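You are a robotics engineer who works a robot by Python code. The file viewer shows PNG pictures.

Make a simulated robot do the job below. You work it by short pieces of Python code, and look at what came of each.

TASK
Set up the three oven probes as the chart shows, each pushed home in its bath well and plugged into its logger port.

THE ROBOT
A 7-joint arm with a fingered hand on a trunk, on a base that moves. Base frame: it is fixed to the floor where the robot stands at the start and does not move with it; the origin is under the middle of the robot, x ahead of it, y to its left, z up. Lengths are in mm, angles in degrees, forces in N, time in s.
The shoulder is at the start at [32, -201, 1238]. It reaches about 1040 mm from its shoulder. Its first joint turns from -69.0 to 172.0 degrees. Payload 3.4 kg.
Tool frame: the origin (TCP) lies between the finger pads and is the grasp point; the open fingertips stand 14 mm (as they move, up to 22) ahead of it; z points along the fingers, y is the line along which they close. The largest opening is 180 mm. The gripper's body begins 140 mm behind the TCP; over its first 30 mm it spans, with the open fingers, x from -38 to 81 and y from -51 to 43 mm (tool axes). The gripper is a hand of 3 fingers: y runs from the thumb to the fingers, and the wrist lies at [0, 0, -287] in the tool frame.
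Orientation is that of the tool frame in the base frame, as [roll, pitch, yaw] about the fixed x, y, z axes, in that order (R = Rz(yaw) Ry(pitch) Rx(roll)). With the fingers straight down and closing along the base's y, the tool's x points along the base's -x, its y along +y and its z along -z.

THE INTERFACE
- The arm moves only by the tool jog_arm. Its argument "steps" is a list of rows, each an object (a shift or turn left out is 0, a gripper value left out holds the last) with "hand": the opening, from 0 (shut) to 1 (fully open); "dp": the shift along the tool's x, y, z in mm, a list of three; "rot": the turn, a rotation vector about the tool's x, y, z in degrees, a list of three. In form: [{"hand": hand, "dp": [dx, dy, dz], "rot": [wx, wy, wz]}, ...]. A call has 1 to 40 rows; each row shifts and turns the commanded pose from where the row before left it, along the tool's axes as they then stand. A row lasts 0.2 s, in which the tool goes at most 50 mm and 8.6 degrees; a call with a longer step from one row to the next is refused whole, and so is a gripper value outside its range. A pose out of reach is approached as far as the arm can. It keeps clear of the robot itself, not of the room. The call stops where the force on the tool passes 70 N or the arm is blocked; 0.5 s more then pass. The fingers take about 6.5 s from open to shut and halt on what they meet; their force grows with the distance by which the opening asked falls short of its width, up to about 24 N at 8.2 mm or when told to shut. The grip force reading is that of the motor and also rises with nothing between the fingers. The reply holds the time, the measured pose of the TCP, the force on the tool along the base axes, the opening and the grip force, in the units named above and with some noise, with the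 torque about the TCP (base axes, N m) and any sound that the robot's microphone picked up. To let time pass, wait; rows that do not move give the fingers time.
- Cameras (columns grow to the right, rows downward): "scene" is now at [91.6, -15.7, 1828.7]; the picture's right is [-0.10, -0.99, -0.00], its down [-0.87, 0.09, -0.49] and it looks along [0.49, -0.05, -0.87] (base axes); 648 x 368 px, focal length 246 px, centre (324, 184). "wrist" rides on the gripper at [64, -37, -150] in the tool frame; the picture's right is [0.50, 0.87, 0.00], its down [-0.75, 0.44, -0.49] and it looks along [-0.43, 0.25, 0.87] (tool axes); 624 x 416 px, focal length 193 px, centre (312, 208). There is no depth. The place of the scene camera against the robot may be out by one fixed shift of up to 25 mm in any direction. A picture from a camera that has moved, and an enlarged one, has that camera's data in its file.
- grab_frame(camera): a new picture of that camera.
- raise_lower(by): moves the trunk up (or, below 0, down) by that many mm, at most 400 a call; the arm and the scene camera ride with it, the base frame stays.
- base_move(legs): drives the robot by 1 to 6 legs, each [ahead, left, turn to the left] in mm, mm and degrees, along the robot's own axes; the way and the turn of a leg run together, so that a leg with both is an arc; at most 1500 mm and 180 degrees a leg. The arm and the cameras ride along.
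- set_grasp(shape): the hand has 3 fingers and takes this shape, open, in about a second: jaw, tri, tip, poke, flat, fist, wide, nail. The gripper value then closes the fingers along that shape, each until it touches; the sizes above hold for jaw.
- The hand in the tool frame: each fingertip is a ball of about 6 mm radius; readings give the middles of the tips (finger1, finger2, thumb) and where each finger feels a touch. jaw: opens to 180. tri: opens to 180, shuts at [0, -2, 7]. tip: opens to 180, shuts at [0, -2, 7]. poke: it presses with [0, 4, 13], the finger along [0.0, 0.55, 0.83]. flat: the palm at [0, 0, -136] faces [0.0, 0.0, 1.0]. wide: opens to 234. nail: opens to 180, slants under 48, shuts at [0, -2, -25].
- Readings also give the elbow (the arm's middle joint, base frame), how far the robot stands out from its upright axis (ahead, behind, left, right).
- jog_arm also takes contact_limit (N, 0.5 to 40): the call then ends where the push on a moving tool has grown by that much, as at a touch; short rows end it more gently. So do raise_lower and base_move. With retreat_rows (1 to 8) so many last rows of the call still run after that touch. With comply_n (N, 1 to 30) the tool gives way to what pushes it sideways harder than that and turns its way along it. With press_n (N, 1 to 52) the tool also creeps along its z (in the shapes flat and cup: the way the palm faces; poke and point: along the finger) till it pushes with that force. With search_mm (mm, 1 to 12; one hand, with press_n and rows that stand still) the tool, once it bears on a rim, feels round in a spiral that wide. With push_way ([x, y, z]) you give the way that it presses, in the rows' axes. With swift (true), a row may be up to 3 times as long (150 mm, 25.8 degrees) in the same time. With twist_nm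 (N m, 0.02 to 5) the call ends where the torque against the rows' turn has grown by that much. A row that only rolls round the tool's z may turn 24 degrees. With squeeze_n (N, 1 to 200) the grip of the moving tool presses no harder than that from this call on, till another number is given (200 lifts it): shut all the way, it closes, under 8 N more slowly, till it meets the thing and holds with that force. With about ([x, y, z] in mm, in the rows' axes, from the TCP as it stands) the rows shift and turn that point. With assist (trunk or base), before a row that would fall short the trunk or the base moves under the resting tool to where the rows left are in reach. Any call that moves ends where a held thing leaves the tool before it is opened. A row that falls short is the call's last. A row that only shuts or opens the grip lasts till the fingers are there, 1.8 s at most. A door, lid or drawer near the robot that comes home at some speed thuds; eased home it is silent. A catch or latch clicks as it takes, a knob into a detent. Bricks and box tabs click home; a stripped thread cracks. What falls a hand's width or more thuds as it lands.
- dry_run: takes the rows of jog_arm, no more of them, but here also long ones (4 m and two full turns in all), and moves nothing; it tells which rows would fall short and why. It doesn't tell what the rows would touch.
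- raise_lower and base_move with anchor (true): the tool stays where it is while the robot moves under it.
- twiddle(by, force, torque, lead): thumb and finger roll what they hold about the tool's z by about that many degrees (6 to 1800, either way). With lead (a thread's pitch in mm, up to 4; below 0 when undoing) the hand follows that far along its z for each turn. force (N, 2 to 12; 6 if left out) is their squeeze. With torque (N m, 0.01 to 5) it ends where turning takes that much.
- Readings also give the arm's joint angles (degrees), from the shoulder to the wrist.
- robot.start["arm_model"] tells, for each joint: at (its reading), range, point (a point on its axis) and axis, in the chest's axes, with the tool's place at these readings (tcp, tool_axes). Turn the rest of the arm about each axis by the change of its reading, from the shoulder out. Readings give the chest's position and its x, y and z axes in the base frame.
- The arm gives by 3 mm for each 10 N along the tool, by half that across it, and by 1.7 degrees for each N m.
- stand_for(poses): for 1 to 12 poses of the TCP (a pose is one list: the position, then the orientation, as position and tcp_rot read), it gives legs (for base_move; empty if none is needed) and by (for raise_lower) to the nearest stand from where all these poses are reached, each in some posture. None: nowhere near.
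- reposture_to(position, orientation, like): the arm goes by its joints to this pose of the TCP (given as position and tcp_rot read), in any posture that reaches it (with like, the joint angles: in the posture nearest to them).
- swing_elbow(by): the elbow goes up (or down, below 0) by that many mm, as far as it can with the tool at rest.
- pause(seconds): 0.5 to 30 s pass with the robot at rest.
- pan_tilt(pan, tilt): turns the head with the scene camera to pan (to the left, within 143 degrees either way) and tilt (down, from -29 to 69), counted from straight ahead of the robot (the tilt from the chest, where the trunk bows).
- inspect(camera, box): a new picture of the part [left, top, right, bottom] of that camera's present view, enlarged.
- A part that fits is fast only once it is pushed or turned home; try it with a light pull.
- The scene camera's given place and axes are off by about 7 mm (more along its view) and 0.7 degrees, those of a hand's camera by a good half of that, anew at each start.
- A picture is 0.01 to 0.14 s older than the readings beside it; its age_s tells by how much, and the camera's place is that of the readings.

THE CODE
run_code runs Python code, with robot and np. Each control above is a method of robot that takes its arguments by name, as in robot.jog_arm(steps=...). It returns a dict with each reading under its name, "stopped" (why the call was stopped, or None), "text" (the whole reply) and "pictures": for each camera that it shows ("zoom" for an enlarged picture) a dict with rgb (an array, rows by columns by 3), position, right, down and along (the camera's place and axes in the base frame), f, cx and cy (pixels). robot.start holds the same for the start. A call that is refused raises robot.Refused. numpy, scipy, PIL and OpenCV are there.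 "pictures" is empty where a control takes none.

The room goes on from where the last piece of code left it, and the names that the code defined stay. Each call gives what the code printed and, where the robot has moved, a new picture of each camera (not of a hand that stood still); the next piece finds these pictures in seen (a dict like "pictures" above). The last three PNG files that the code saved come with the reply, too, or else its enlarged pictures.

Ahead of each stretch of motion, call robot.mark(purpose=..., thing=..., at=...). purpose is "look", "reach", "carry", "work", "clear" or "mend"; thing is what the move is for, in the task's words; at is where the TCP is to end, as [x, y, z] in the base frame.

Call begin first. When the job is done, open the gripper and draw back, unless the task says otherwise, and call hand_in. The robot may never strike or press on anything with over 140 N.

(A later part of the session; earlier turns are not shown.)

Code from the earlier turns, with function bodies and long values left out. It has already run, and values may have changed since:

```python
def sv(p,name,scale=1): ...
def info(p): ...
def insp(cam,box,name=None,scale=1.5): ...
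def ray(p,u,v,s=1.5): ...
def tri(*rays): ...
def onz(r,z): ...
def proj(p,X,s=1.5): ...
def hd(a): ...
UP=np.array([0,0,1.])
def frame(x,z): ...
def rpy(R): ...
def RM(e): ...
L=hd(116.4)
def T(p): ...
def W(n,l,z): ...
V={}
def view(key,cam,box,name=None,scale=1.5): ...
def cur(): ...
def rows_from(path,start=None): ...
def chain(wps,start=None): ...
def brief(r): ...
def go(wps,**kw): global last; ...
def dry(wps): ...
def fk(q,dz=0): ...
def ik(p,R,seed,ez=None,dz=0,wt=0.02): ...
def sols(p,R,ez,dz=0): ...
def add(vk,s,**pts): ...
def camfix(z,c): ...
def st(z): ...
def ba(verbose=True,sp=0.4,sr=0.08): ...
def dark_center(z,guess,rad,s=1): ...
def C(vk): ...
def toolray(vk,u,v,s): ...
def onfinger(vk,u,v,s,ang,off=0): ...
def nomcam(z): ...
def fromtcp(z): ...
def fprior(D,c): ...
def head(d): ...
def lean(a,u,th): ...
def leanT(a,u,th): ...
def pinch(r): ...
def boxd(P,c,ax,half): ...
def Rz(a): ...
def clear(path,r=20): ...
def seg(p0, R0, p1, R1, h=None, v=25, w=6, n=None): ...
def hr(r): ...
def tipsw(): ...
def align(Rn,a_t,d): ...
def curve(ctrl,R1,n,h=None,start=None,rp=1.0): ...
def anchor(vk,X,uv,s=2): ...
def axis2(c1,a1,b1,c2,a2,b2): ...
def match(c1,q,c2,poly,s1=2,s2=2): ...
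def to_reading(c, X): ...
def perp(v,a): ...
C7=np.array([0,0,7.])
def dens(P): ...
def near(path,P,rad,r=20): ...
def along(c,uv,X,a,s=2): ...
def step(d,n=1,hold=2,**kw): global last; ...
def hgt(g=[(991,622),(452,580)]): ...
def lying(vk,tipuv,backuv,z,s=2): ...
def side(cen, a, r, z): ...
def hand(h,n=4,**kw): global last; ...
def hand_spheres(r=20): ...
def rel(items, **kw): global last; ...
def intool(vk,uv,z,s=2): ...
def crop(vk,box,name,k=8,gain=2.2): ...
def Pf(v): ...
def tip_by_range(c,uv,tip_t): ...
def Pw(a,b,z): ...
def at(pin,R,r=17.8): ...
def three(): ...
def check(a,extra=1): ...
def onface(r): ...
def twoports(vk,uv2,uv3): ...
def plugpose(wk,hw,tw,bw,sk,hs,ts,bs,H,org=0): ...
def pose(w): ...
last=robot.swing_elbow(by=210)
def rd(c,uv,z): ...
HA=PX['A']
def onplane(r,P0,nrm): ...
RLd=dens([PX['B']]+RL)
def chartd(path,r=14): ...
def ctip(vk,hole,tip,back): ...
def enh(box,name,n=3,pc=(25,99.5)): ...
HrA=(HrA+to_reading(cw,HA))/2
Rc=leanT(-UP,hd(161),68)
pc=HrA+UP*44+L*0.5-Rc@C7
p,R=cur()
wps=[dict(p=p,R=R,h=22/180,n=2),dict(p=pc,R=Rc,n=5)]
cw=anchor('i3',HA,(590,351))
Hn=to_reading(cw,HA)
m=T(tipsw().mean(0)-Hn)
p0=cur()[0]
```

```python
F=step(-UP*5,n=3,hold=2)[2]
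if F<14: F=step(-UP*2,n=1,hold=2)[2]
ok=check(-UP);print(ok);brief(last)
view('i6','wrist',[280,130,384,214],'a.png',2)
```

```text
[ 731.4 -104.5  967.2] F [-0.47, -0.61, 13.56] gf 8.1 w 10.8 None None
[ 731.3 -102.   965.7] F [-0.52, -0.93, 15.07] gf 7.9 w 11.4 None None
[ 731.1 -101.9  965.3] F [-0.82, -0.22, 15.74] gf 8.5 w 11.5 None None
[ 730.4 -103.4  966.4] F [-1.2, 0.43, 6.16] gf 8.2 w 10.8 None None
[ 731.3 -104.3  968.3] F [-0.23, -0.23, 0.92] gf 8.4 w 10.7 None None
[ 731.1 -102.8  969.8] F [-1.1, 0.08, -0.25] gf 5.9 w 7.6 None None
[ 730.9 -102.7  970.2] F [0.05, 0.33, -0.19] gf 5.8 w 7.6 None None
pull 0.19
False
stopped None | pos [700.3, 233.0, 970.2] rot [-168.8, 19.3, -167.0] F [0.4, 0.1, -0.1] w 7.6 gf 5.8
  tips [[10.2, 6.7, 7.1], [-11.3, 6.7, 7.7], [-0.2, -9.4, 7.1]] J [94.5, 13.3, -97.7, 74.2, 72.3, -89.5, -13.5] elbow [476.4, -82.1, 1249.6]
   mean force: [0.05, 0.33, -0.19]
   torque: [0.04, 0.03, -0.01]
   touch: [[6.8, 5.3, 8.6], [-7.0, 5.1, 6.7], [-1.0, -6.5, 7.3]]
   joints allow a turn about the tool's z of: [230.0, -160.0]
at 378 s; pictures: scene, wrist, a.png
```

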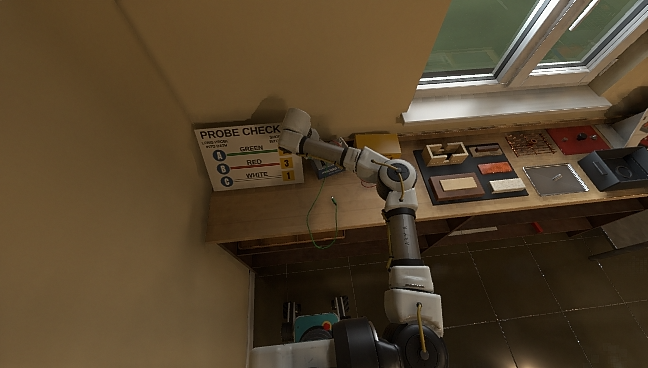

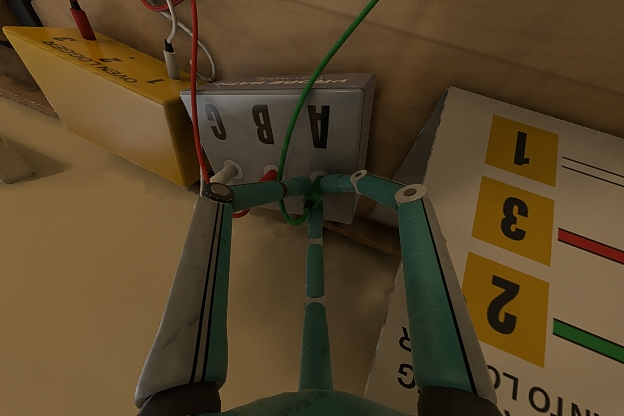

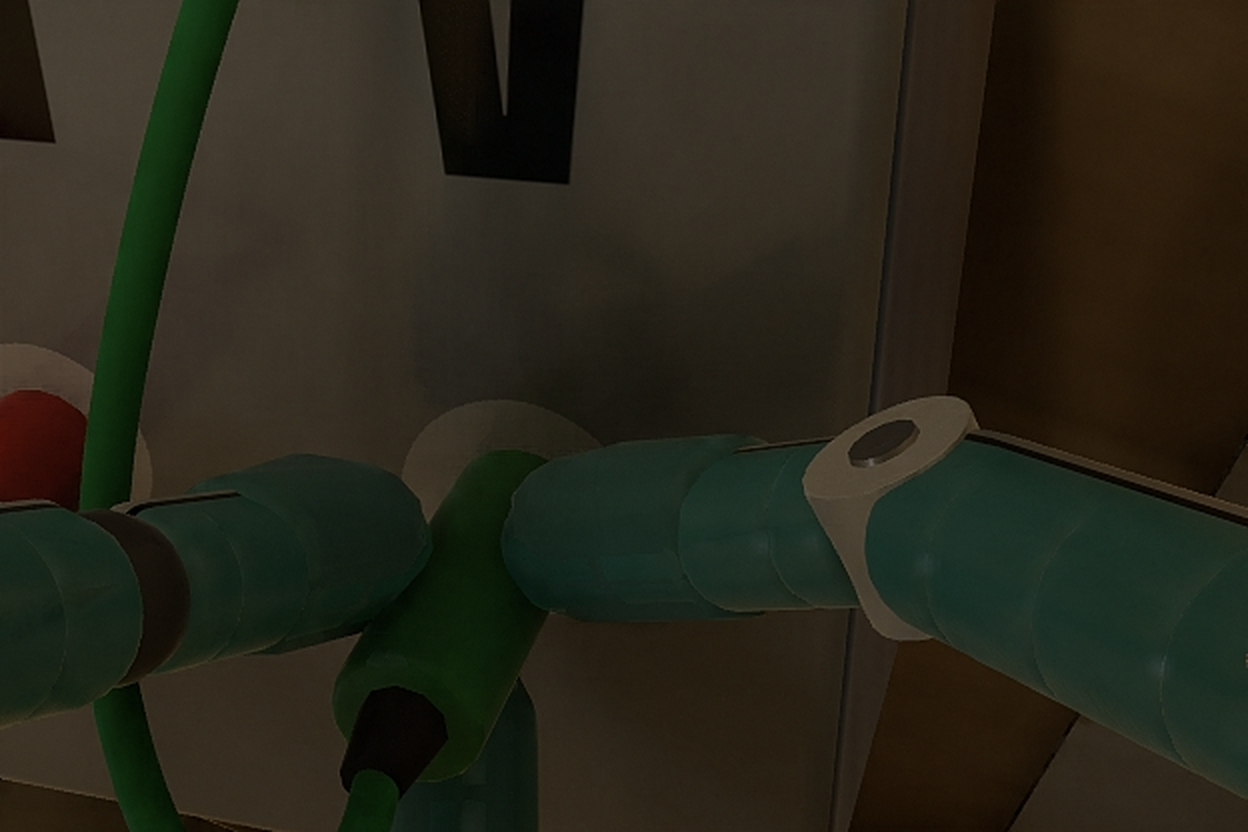

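```python
for i in range(4):
    F=step(UP*1.4,n=1,hold=3)[2]
    if F<-1.5 or last.get('heard'): break
view('i7','wrist',[280,130,384,214],'a.png',2)
```

```text
[ 731.6 -103.5  972.8] F [-0.13, 0.46, -0.17] gf 5.6 w 7.5 None None
[ 731.5 -103.3  972.9] F [0.15, -0.01, -0.37] gf 6.3 w 7.5 None None
[ 733.  -102.6  973.6] F [0.05, -0.03, 0.36] gf 6.0 w 7.5 None None
[ 731.  -104.4  975.5] F [-0.26, 0.76, -0.01] gf 5.8 w 7.5 None None
at 382 s; pictures: scene, wrist, a.png
```

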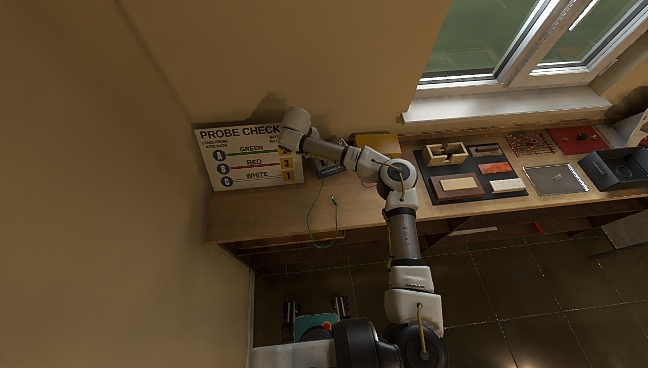

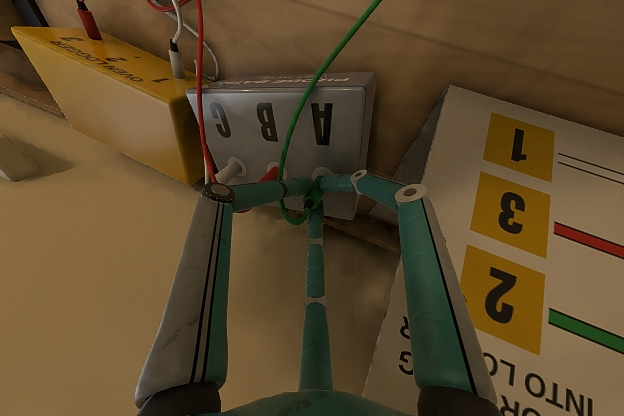

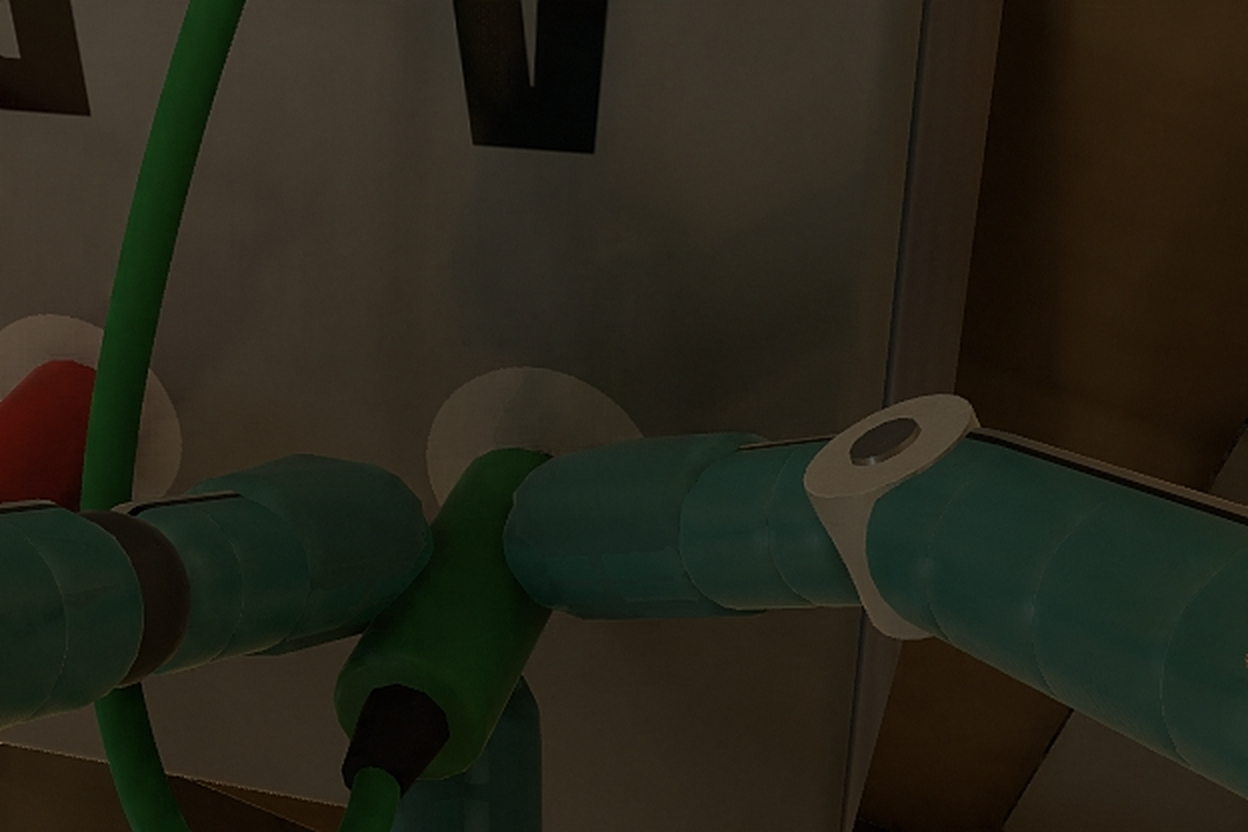

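```python
step(UP*22,n=5,hold=2)
if not last.get('heard'): step(UP*5,n=2,hold=2)
z=cur()[0][2]
step(-UP*(z-972),n=10,hold=0,contact_limit=14)
for i in range(5):
    F=step(-UP*3,n=2,hold=1)[2]
    if F>13: break
view('i8','wrist',[280,130,384,214],'a.png',2)
```

```text
[ 731.2 -103.8  998.1] F [-0.39, 0.35, -0.07] gf 6.0 w 7.5 pop None
[ 731.  -102.5  975.7] F [-1.3, 0.3, 4.7] gf 8.3 w 10.1 None None
[ 731.1 -103.6  973.3] F [-0.6, -0.3, 5.7] gf 8.6 w 10.1 None None
[ 731.  -102.1  968.7] F [-0.4, 0.8, 4.8] gf 8.6 w 10.1 snap None
[ 731.6 -101.9  967.9] F [-0.4, 0.7, 5.7] gf 8.5 w 10.1 None None
[ 730.  -102.8  967.6] F [-1.0, 0.1, 11.6] gf 8.8 w 10.6 None None
[ 730.5 -102.3  966. ] F [-0.2, 1.3, 14.9] gf 8.6 w 10.9 None None
at 391 s; pictures: scene, wrist, a.png
```

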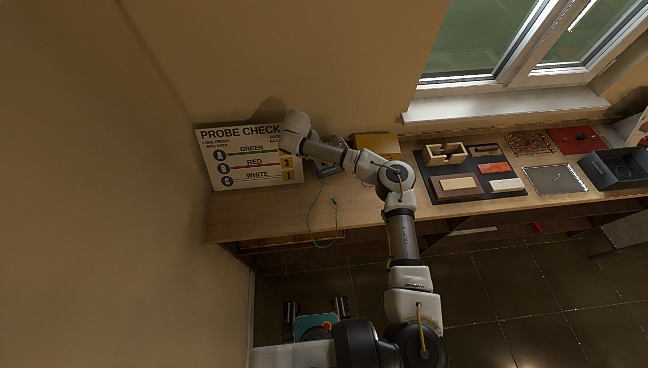

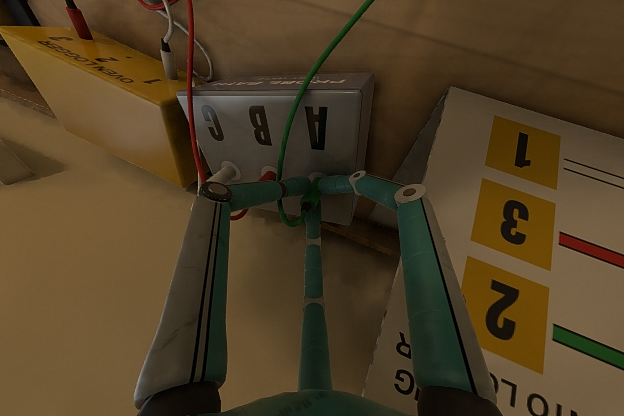

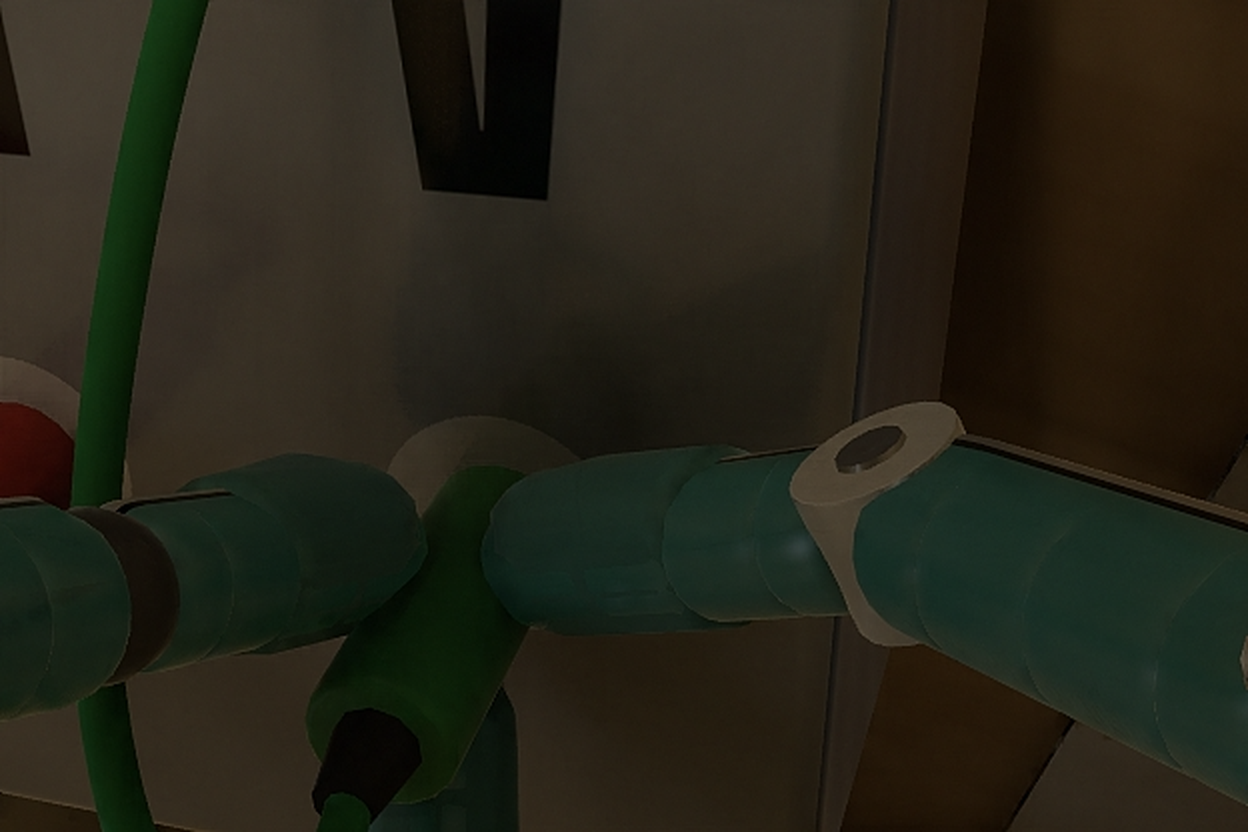

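```python
F=step(UP*9,n=3,hold=1)[2]
for i in range(5):
    F=step(UP*max(1.3,F*0.55),n=1,hold=3)[2]
    if F<-1.5 or last.get('heard') or cur()[0][2]>973: break
view('i9','wrist',[280,130,384,214],'a.png',2)
```

```text
[ 731.2 -104.1  968.1] F [-1.2, 0.8, 4.4] gf 8.6 w 10.7 None None
[ 731.5 -103.3  968.7] F [-1.13, 0.75, -0.49] gf 5.9 w 7.9 None None
[ 731.2 -103.3  968.8] F [0.4, 0.4, -2.15] gf 8.6 w 7.8 None None
at 394 s; pictures: scene, wrist, a.png
```

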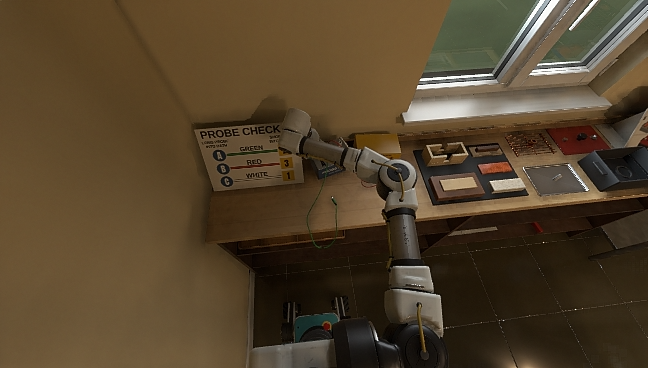

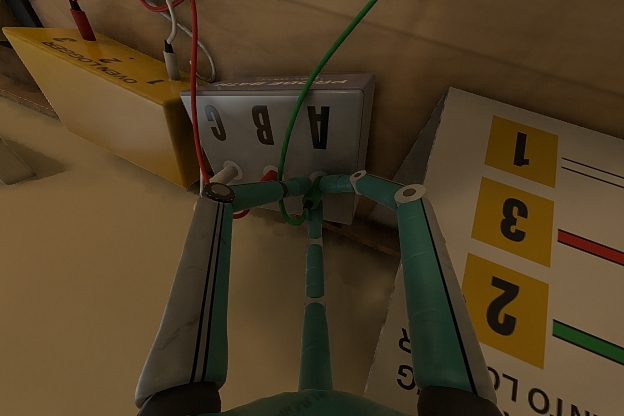

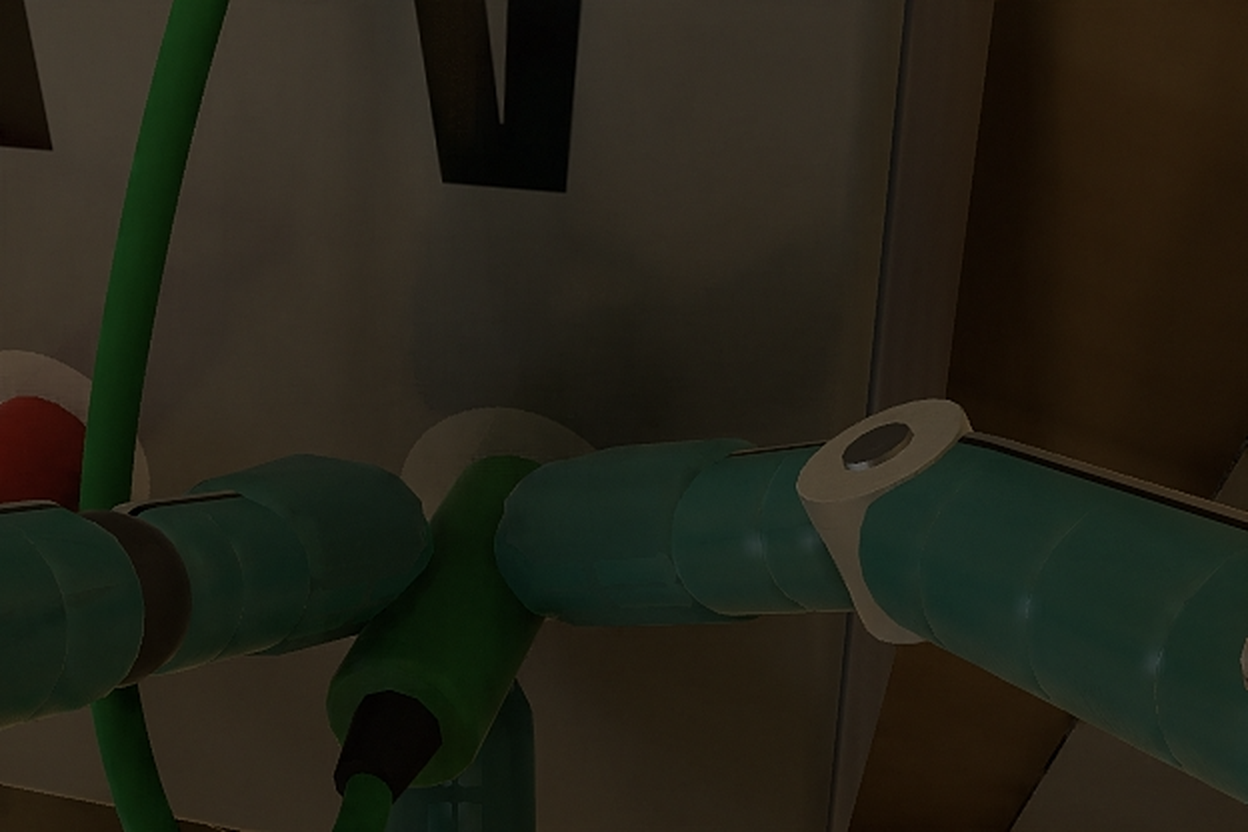

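```python
view('j0s','scene',[297,180,378,226],'a.png',2)
view('j1s','scene',[270,165,432,257],'b.png',2)
```

```text
at 394 s; pictures: a.png, b.png
```

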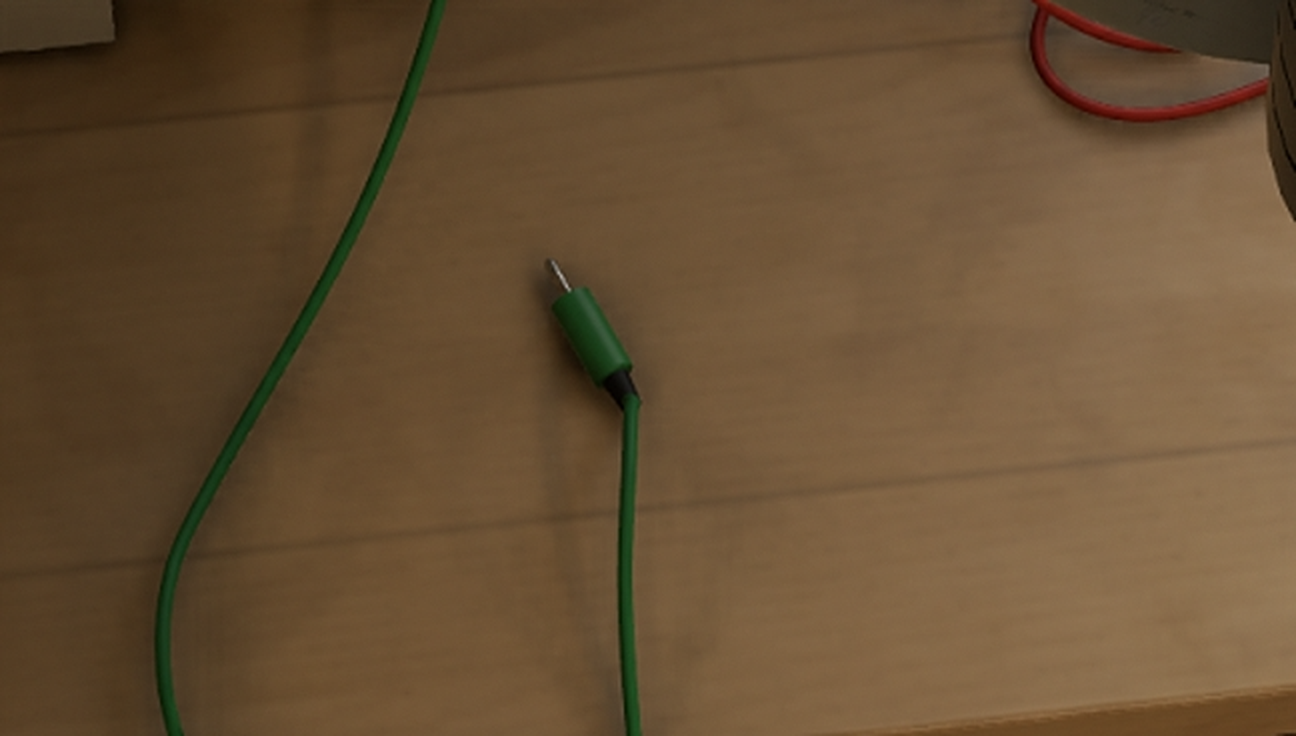

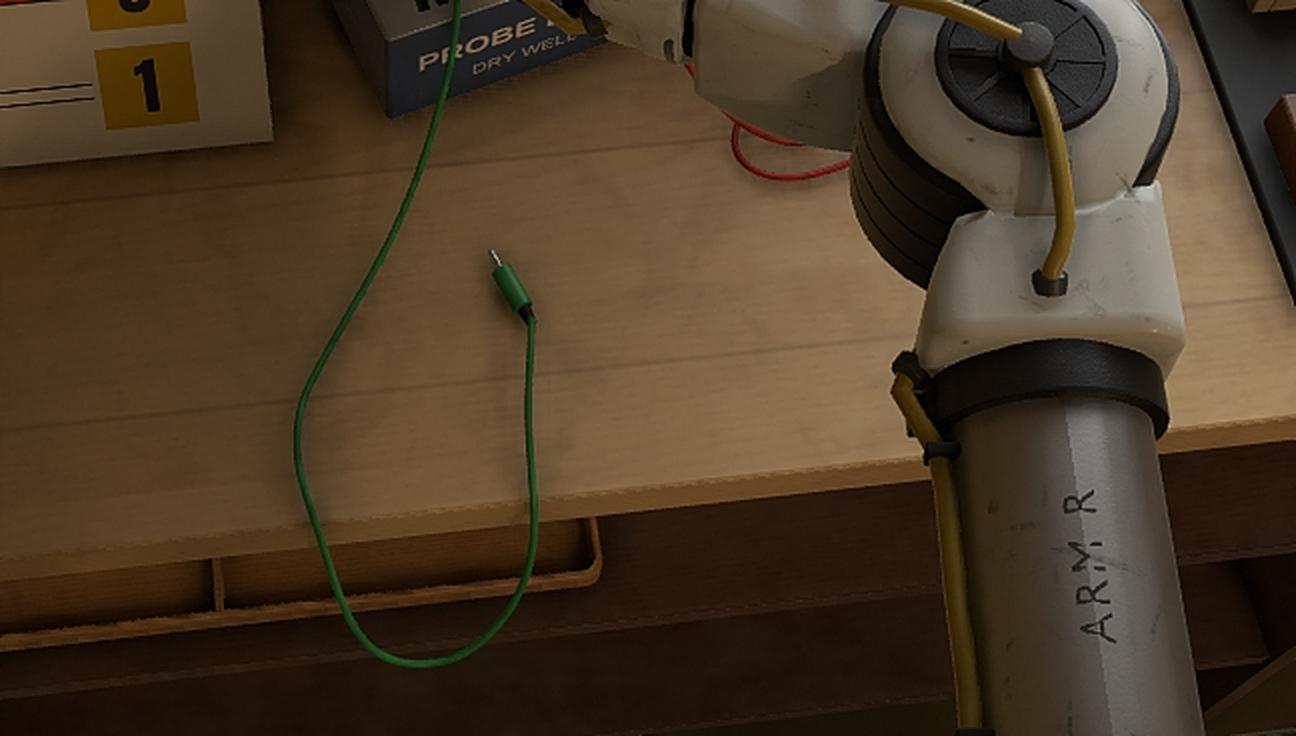

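```python
b,a=lying('j0s',(549,261),(615,374),865.5);b=b+W(-2,-2,0)
c8=C('g8');print(T(rd(c8,(752,632),865.5)),T(rd(c8,(910,777),865.5)))
Rg=leanT(a,UP,57);g=at(np.array([*(b+a*7.5)[:2],867.5]),Rg,16.5)
p,R=cur();p1=p+UP*75+hd(190)*12
relw=[dict(p=p-UP*0.5,R=R,h=24/180,n=3),dict(p=p+UP*30+hd(190)*1,R=R,n=3),dict(p=p1,R=R,n=3)]
wps=curve([p1+W(-70,-10,45),g['p']+UP*120,g['p']+UP*26],Rg,22,h=22/180,start=(p1,R))
GL=dens([W(735,-103,985),W(740,-112,1020),W(735,-130,1005),W(690,-125,975),W(640,-118,935),W(580,-103,890),W(500,-65,862)])
print(clear(chain(relw+wps),17),min(chartd(chain(relw+wps),17)),near(chain(relw+wps),GL,2.5,17).round(0),near(chain(relw+wps),RLd,2.5,17).min());dry(relw+wps+[g])
```

```text
j0s tip [ 562.6 -142.   865.5] back [ 526.7 -155.4  865.5] len 38.4 head 46.9
[ 527.3 -154.4  864.7] [ 565.5 -148.5  864.6]
{'table': (27.3, 30, 15), 'bath': (2.9, 2, 0), 'logger': (141.3, 2, 34), 'wall': (48.5, 2, 24), 'chart': (22.3, 2, 7)} (25.7, 26) [-5. -5. -5. -6. -5. -3.  2.  6. 16. 19. 24. 31. 38. 47. 57. 68. 72. 75. 79. 81. 81. 80. 78. 76. 72. 68. 63. 58. 55. 52. 49.] 27.549510650266136
every row is in reach
fingertips at the last pose, as now bent (base frame): [[552.0, 105.0, 885.0], [554.0, 92.0, 870.0], [540.0, 105.0, 872.0]]
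at 394 s; pictures: scene, wrist
```

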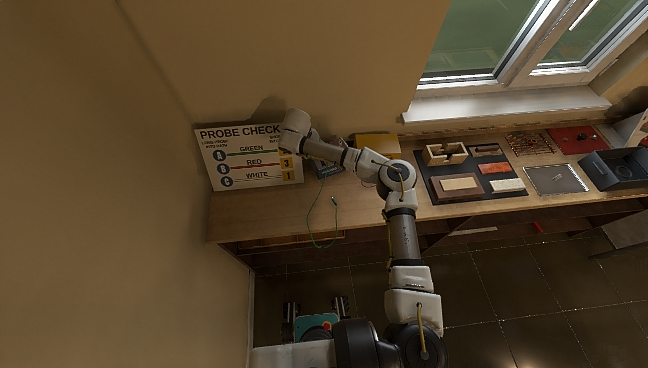

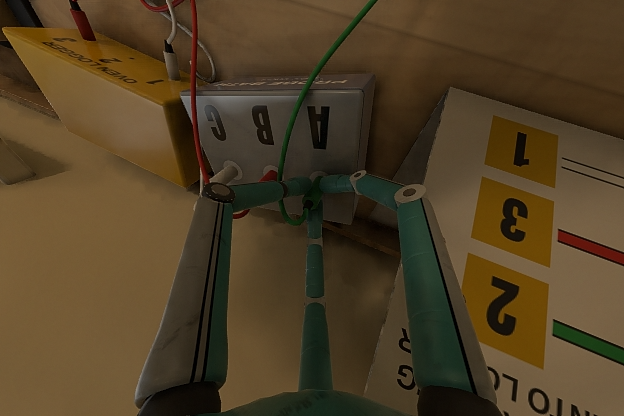

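```python
robot.mark(purpose='clear',thing='green probe in well A',at=p1.tolist())
go(relw,squeeze_n=2.7)
if not last['stopped'] and not last.get('heard') and np.linalg.norm(last['contact_force'])<2.5:
    robot.mark(purpose='reach',thing='green plug',at=g['p'].tolist())
    go(wps)
view('u0','wrist',[240,145,365,228],'a.png',2)
view('u0s','scene',[310,183,364,214],'b.png',2)
view('u0b','scene',[300,125,408,195],'c.png',2)
```

```text
9 rows
stopped None | pos [687.3, 230.8, 1045.4] rot [-168.6, 19.3, -167.1] F [0.1, -0.5, 0.2] w 25.2 gf 0.1
  tips [[16.0, 8.8, 7.5], [-15.7, 9.3, 6.8], [0.2, -18.0, 7.2]] J [100.4, 13.6, -94.7, 76.3, 76.7, -95.3, -13.9] elbow [473.1, -85.9, 1292.0]
   torque: [0.05, 0.0, -0.02]
   joints allow a turn about the tool's z of: [200.0, -150.0]
22 rows
stopped None | pos [545.2, 95.9, 903.7] rot [142.2, -46.6, 93.6] F [-0.5, -0.4, 0.7] w 21.7 gf 0.0
  tips [[15.7, 8.2, 6.6], [-15.2, 8.1, 6.6], [0.2, -18.0, 7.2]] J [42.1, 63.4, -81.0, 134.2, -7.1, -52.8, 136.1] elbow [368.8, -435.5, 1089.8]
   torque: [0.02, 0.02, 0.0]
   joints allow a turn about the tool's z of: [130.0, -340.0]
at 402 s; pictures: scene, wrist, a.png, b.png, c.png
```

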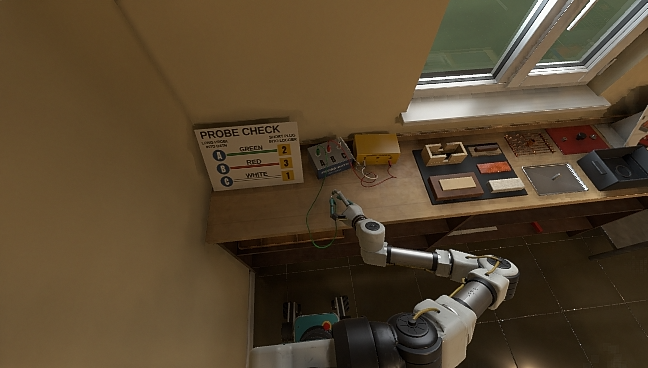

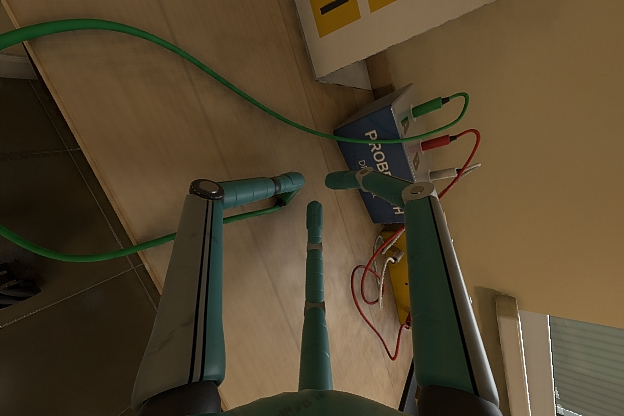

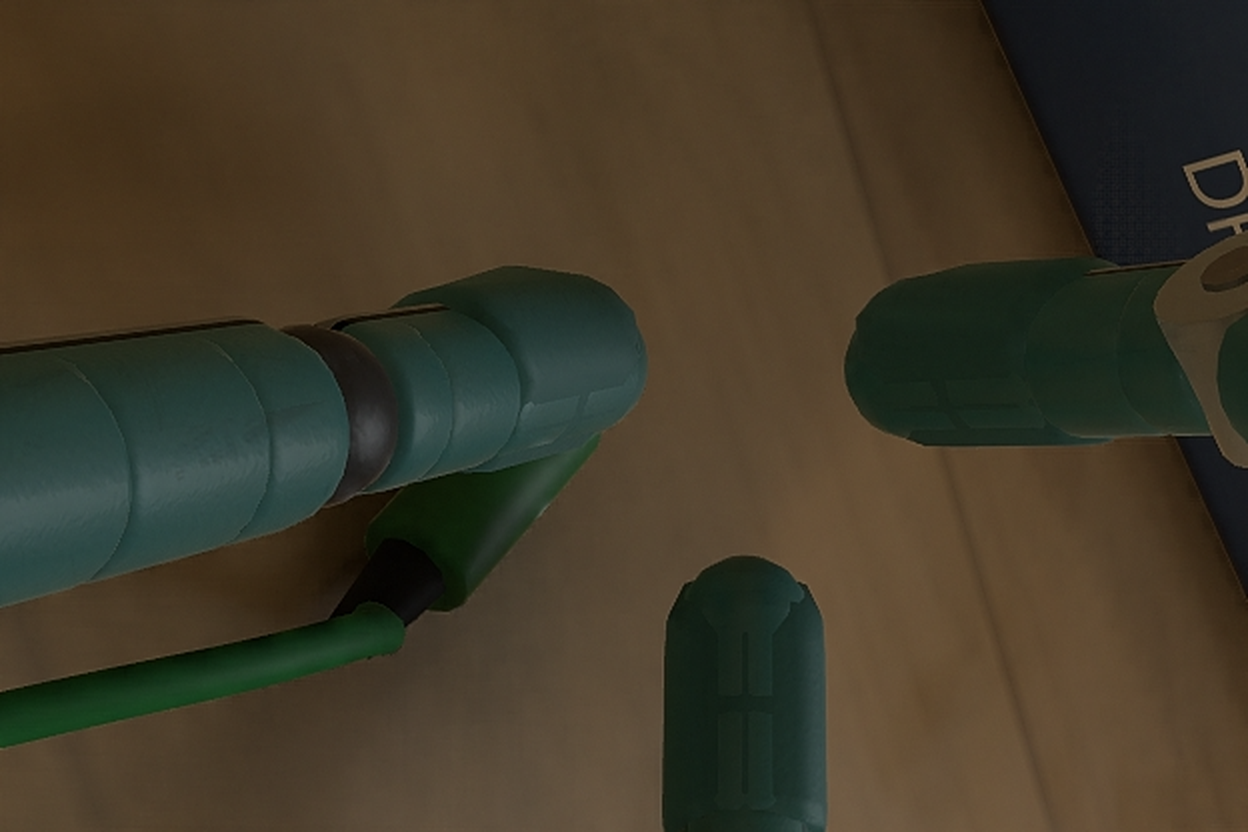

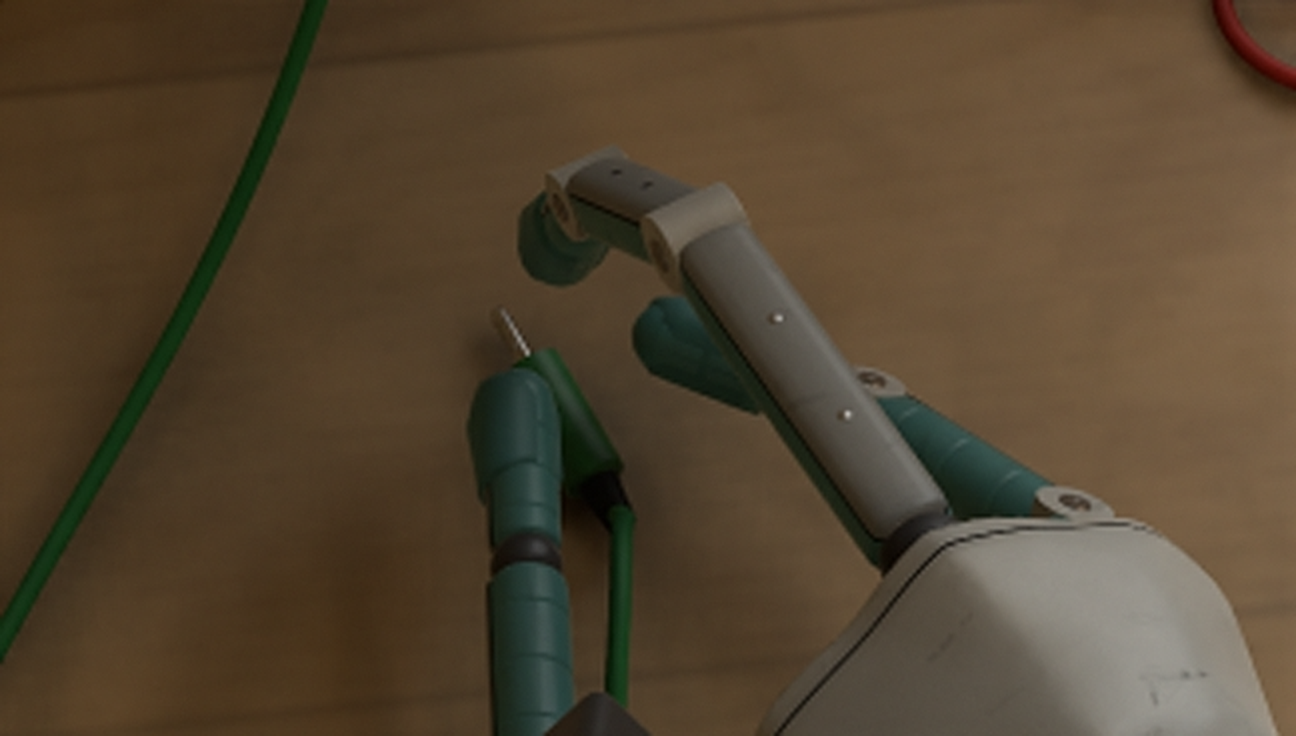

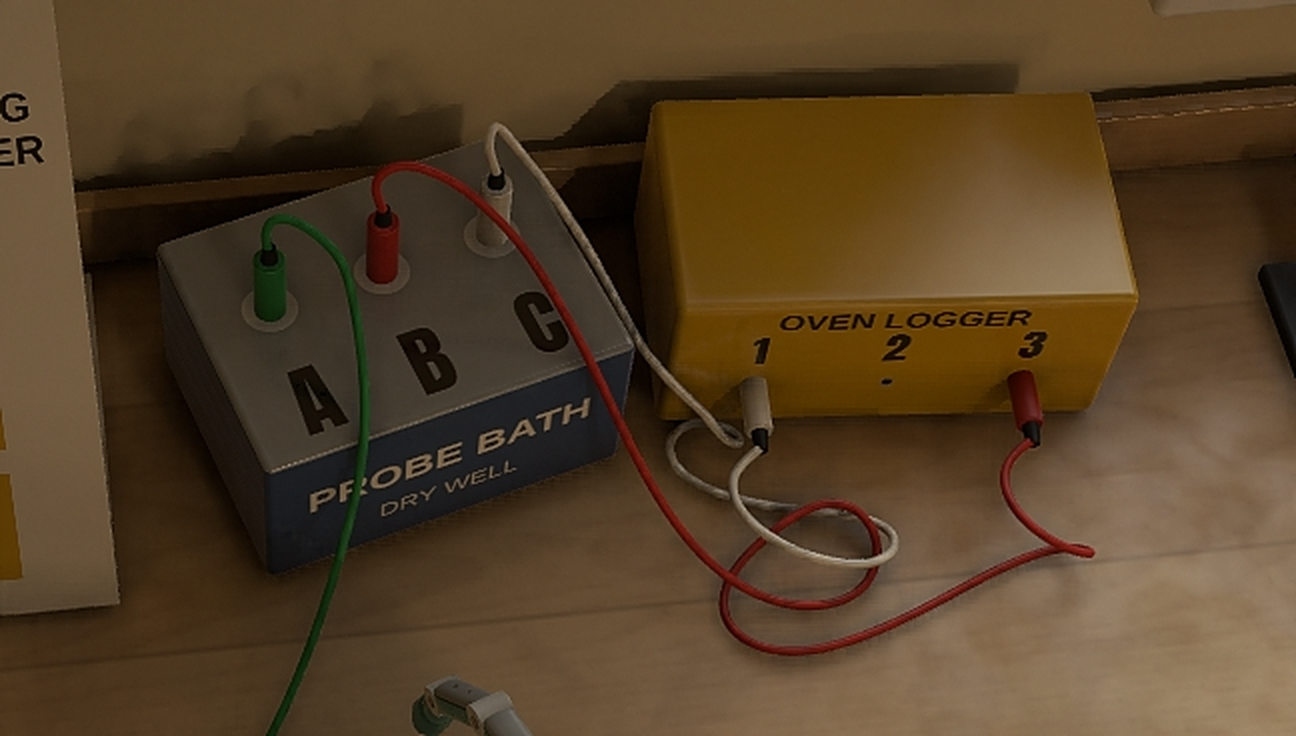

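```python
cw=C('u0');tw=tipsw()
for z in (864.5,866): print(z,T(rd(cw,(415,565),z)))
cs=anchor('u0s',tw[2],(519,402));print([proj(cs,q,2) for q in tw],T(cs['position']-C('u0s')['position']))
cr=dict(cw);cr['position']=cw['position']+to_reading(cw,b)-b
X,e=tri(ray(cr,415,565,2),ray(cs,597,480,2));print(T(X),e)
bs=onz(ray(cs,597,480,2),865.5);ts=onz(ray(cs,496,307,2),865.5);print(T(bs),T(ts),head(ts-bs))
mid=(tw[1]+tw[2])/2;print('mid',T(mid),[T(q) for q in tw])
e_=np.cross(a,UP)
for B_ in (rd(cw,(415,565),865.5),bs): print((mid-B_)@a,(mid-B_)@e_)
```

```text
864.5 [ 525.6 -155.9  863.7]
866 [ 524.4 -155.7  865.2]
[array([561.4, 248.9]), array([669.5, 337. ]), array([519., 402.])] [-3.  -1.  -1.4]
[ 519.7 -155.2  871.3] [0.3, 0.3]
[ 522.4 -156.2  865.5] [ 559.7 -142.2  865.5] 46.89182308568349
mid [ 531.7 -155.7  892.4] [array([ 544.9, -150.5,  915. ]), array([ 536.6, -170. ,  892.5]), array([ 526.7, -141.4,  892.4])]
6.421526121422626 2.3429527997729056
8.827953336321762 2.8141221891267856
at 402 s; pictures: none, as the robot has not moved
```

```python
p,R=cur();d=-e_*2.5-a*0.6
go([dict(p=p+d-UP*20,n=4),dict(p=p+d-UP*30,v=0.7)],contact_limit=2.5)
p,R=cur()
for q,tc in zip(tipsw(),last.get('touch') or [None]*3): print(T(q),T(p+R@np.array(tc)) if isinstance(tc,(list,tuple)) else None)
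view('u1','wrist',[260,145,364,214],'a.png',2)
view('u1s','scene',[310,183,364,214],'b.png',2)
```

```text
19 rows
stopped stopped in row 15: the force on the tool changed by as much as was asked; the commanded pose now lies on the row's line, as far along as the tool got | pos [542.6, 97.7, 878.3] rot [142.2, -46.7, 93.6] F [0.0, 0.4, 2.0] w 21.5 gf 0.0
  tips [[15.7, 8.2, 6.6], [-14.8, 9.8, 6.8], [0.0, -17.0, 7.2]] J [38.8, 61.9, -80.8, 131.2, -11.1, -51.1, 137.5] elbow [363.6, -436.5, 1075.8]
   torque: [0.01, -0.01, -0.01]
   touch: [-, -, [-4.5, -17.6, 14.0]]
   joints allow a turn about the tool's z of: [130.0, -350.0]
   stopped in row 15: the force on the tool changed by as much as was asked; the commanded pose now lies on the row's line, as far along as the tool got
[ 543.4 -147.8  889.6] None
[ 536.3 -168.1  868. ] None
[ 525.7 -139.4  867.3] [ 529.5 -139.9  860. ]
at 405 s; pictures: scene, wrist, a.png, b.png
```

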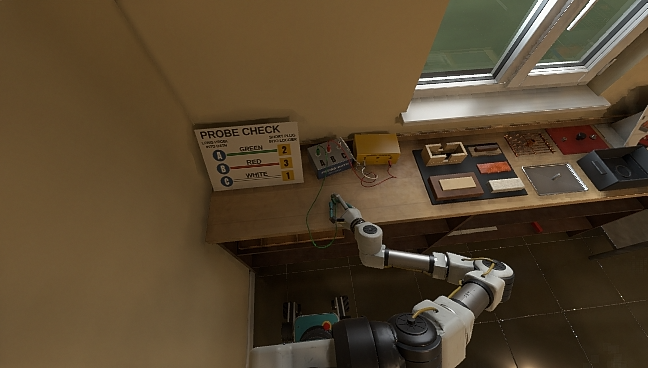

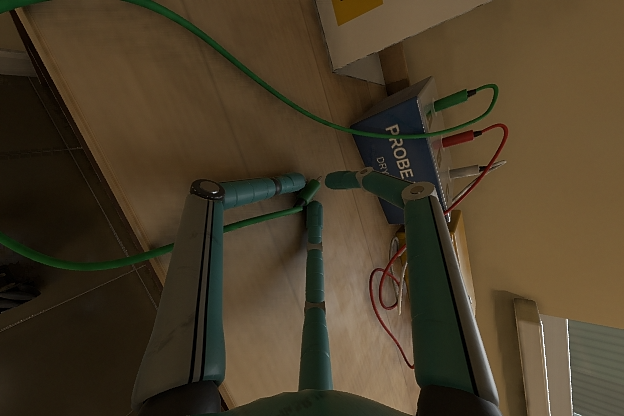

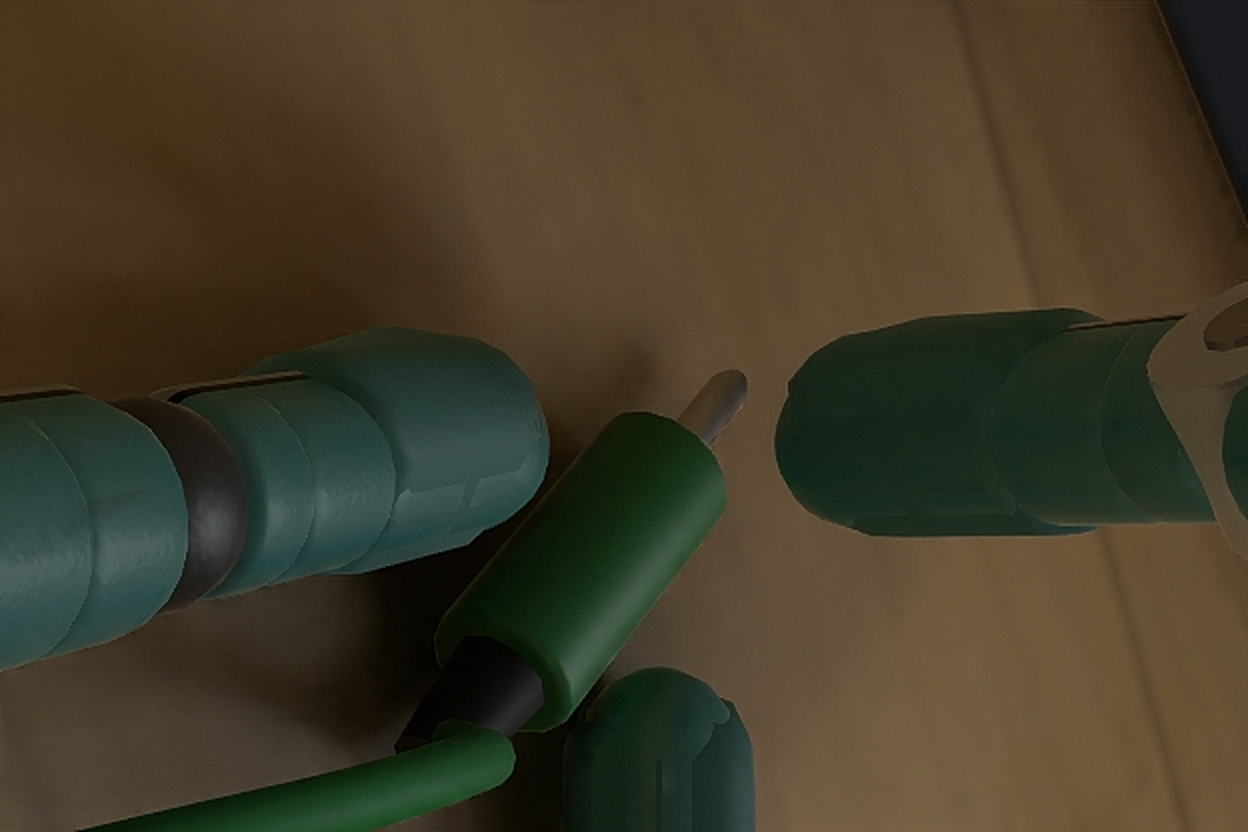

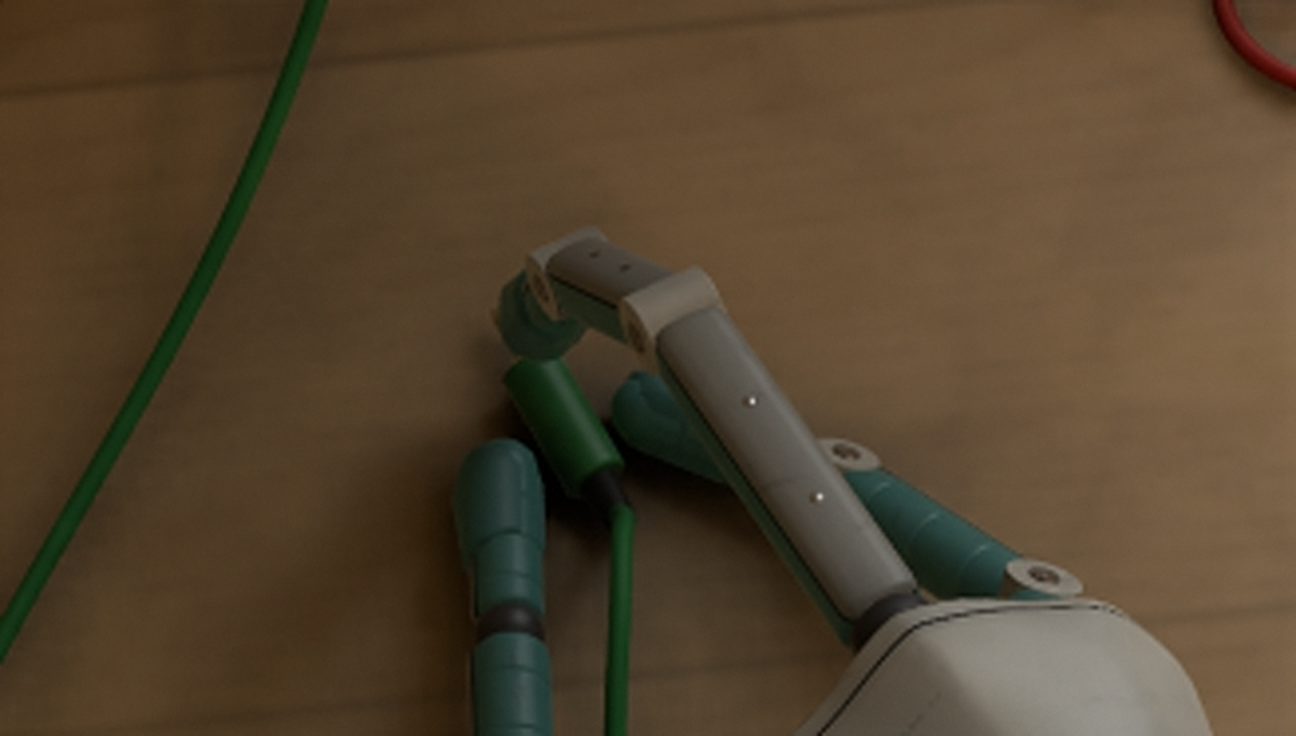

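```python
rel([(-UP*1.5-a*0.3,2,17),(-UP*1.5,2,13),(0,3,None)],squeeze_n=2.7)
view('t0','wrist',[260,145,364,214],'a.png',2)
print([T(q) for q in tipsw()])
tt=last.get('touch') or [None]*3
if tt[1] and tt[2] and last['grip_force']>1.2:
    robot.mark(purpose='carry',thing='green plug to logger port 2, by way of the logger corner to seat it in the fingers',at=(V['k5']['tcp']+UP*22).tolist())
    rel([(UP*1.5,2,10),(UP*4,2,None),(UP*14,2,None)])
    view('t1','wrist',[260,145,364,214],'b.png',2)
view('t1s','scene',[270,135,470,257],'c.png',2)
```

```text
stopped None | pos [541.4, 98.0, 876.0] rot [142.3, -46.6, 93.6] F [-0.4, -0.4, 1.8] w 15.0 gf 2.6
  tips [[8.2, 4.1, 5.5], [-9.4, 7.2, 7.7], [-0.1, -12.5, 5.8]] J [38.5, 61.8, -80.7, 130.9, -11.5, -51.0, 137.7] elbow [361.8, -432.7, 1076.5]
   mean force: [-0.48, -0.13, 1.63]
   torque: [-0.01, -0.03, -0.01]
   touch: [-, [-7.9, 1.9, 6.8], [-3.1, -9.8, 9.8]]
   joints allow a turn about the tool's z of: [130.0, -350.0]
[array([ 537.3, -149.1,  880.7]), array([ 536.1, -161.8,  868. ]), array([ 526.1, -142.4,  867.5])]
stopped None | pos [543.5, 96.6, 894.8] rot [142.3, -46.6, 93.6] F [-1.1, -0.4, 0.2] w 14.6 gf 2.9
  tips [[8.2, 4.1, 5.5], [-8.3, 4.7, 7.2], [0.1, -13.7, 6.9]] J [40.0, 62.7, -80.0, 133.5, -8.4, -52.6, 136.0] elbow [364.4, -438.3, 1082.9]
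   torque: [0.01, 0.01, -0.01]
   touch: [-, [-8.4, 1.0, 7.9], [-3.1, -8.8, 8.2]]
   joints allow a turn about the tool's z of: [130.0, -340.0]
at 409 s; pictures: scene, wrist, a.png, b.png, c.png
```

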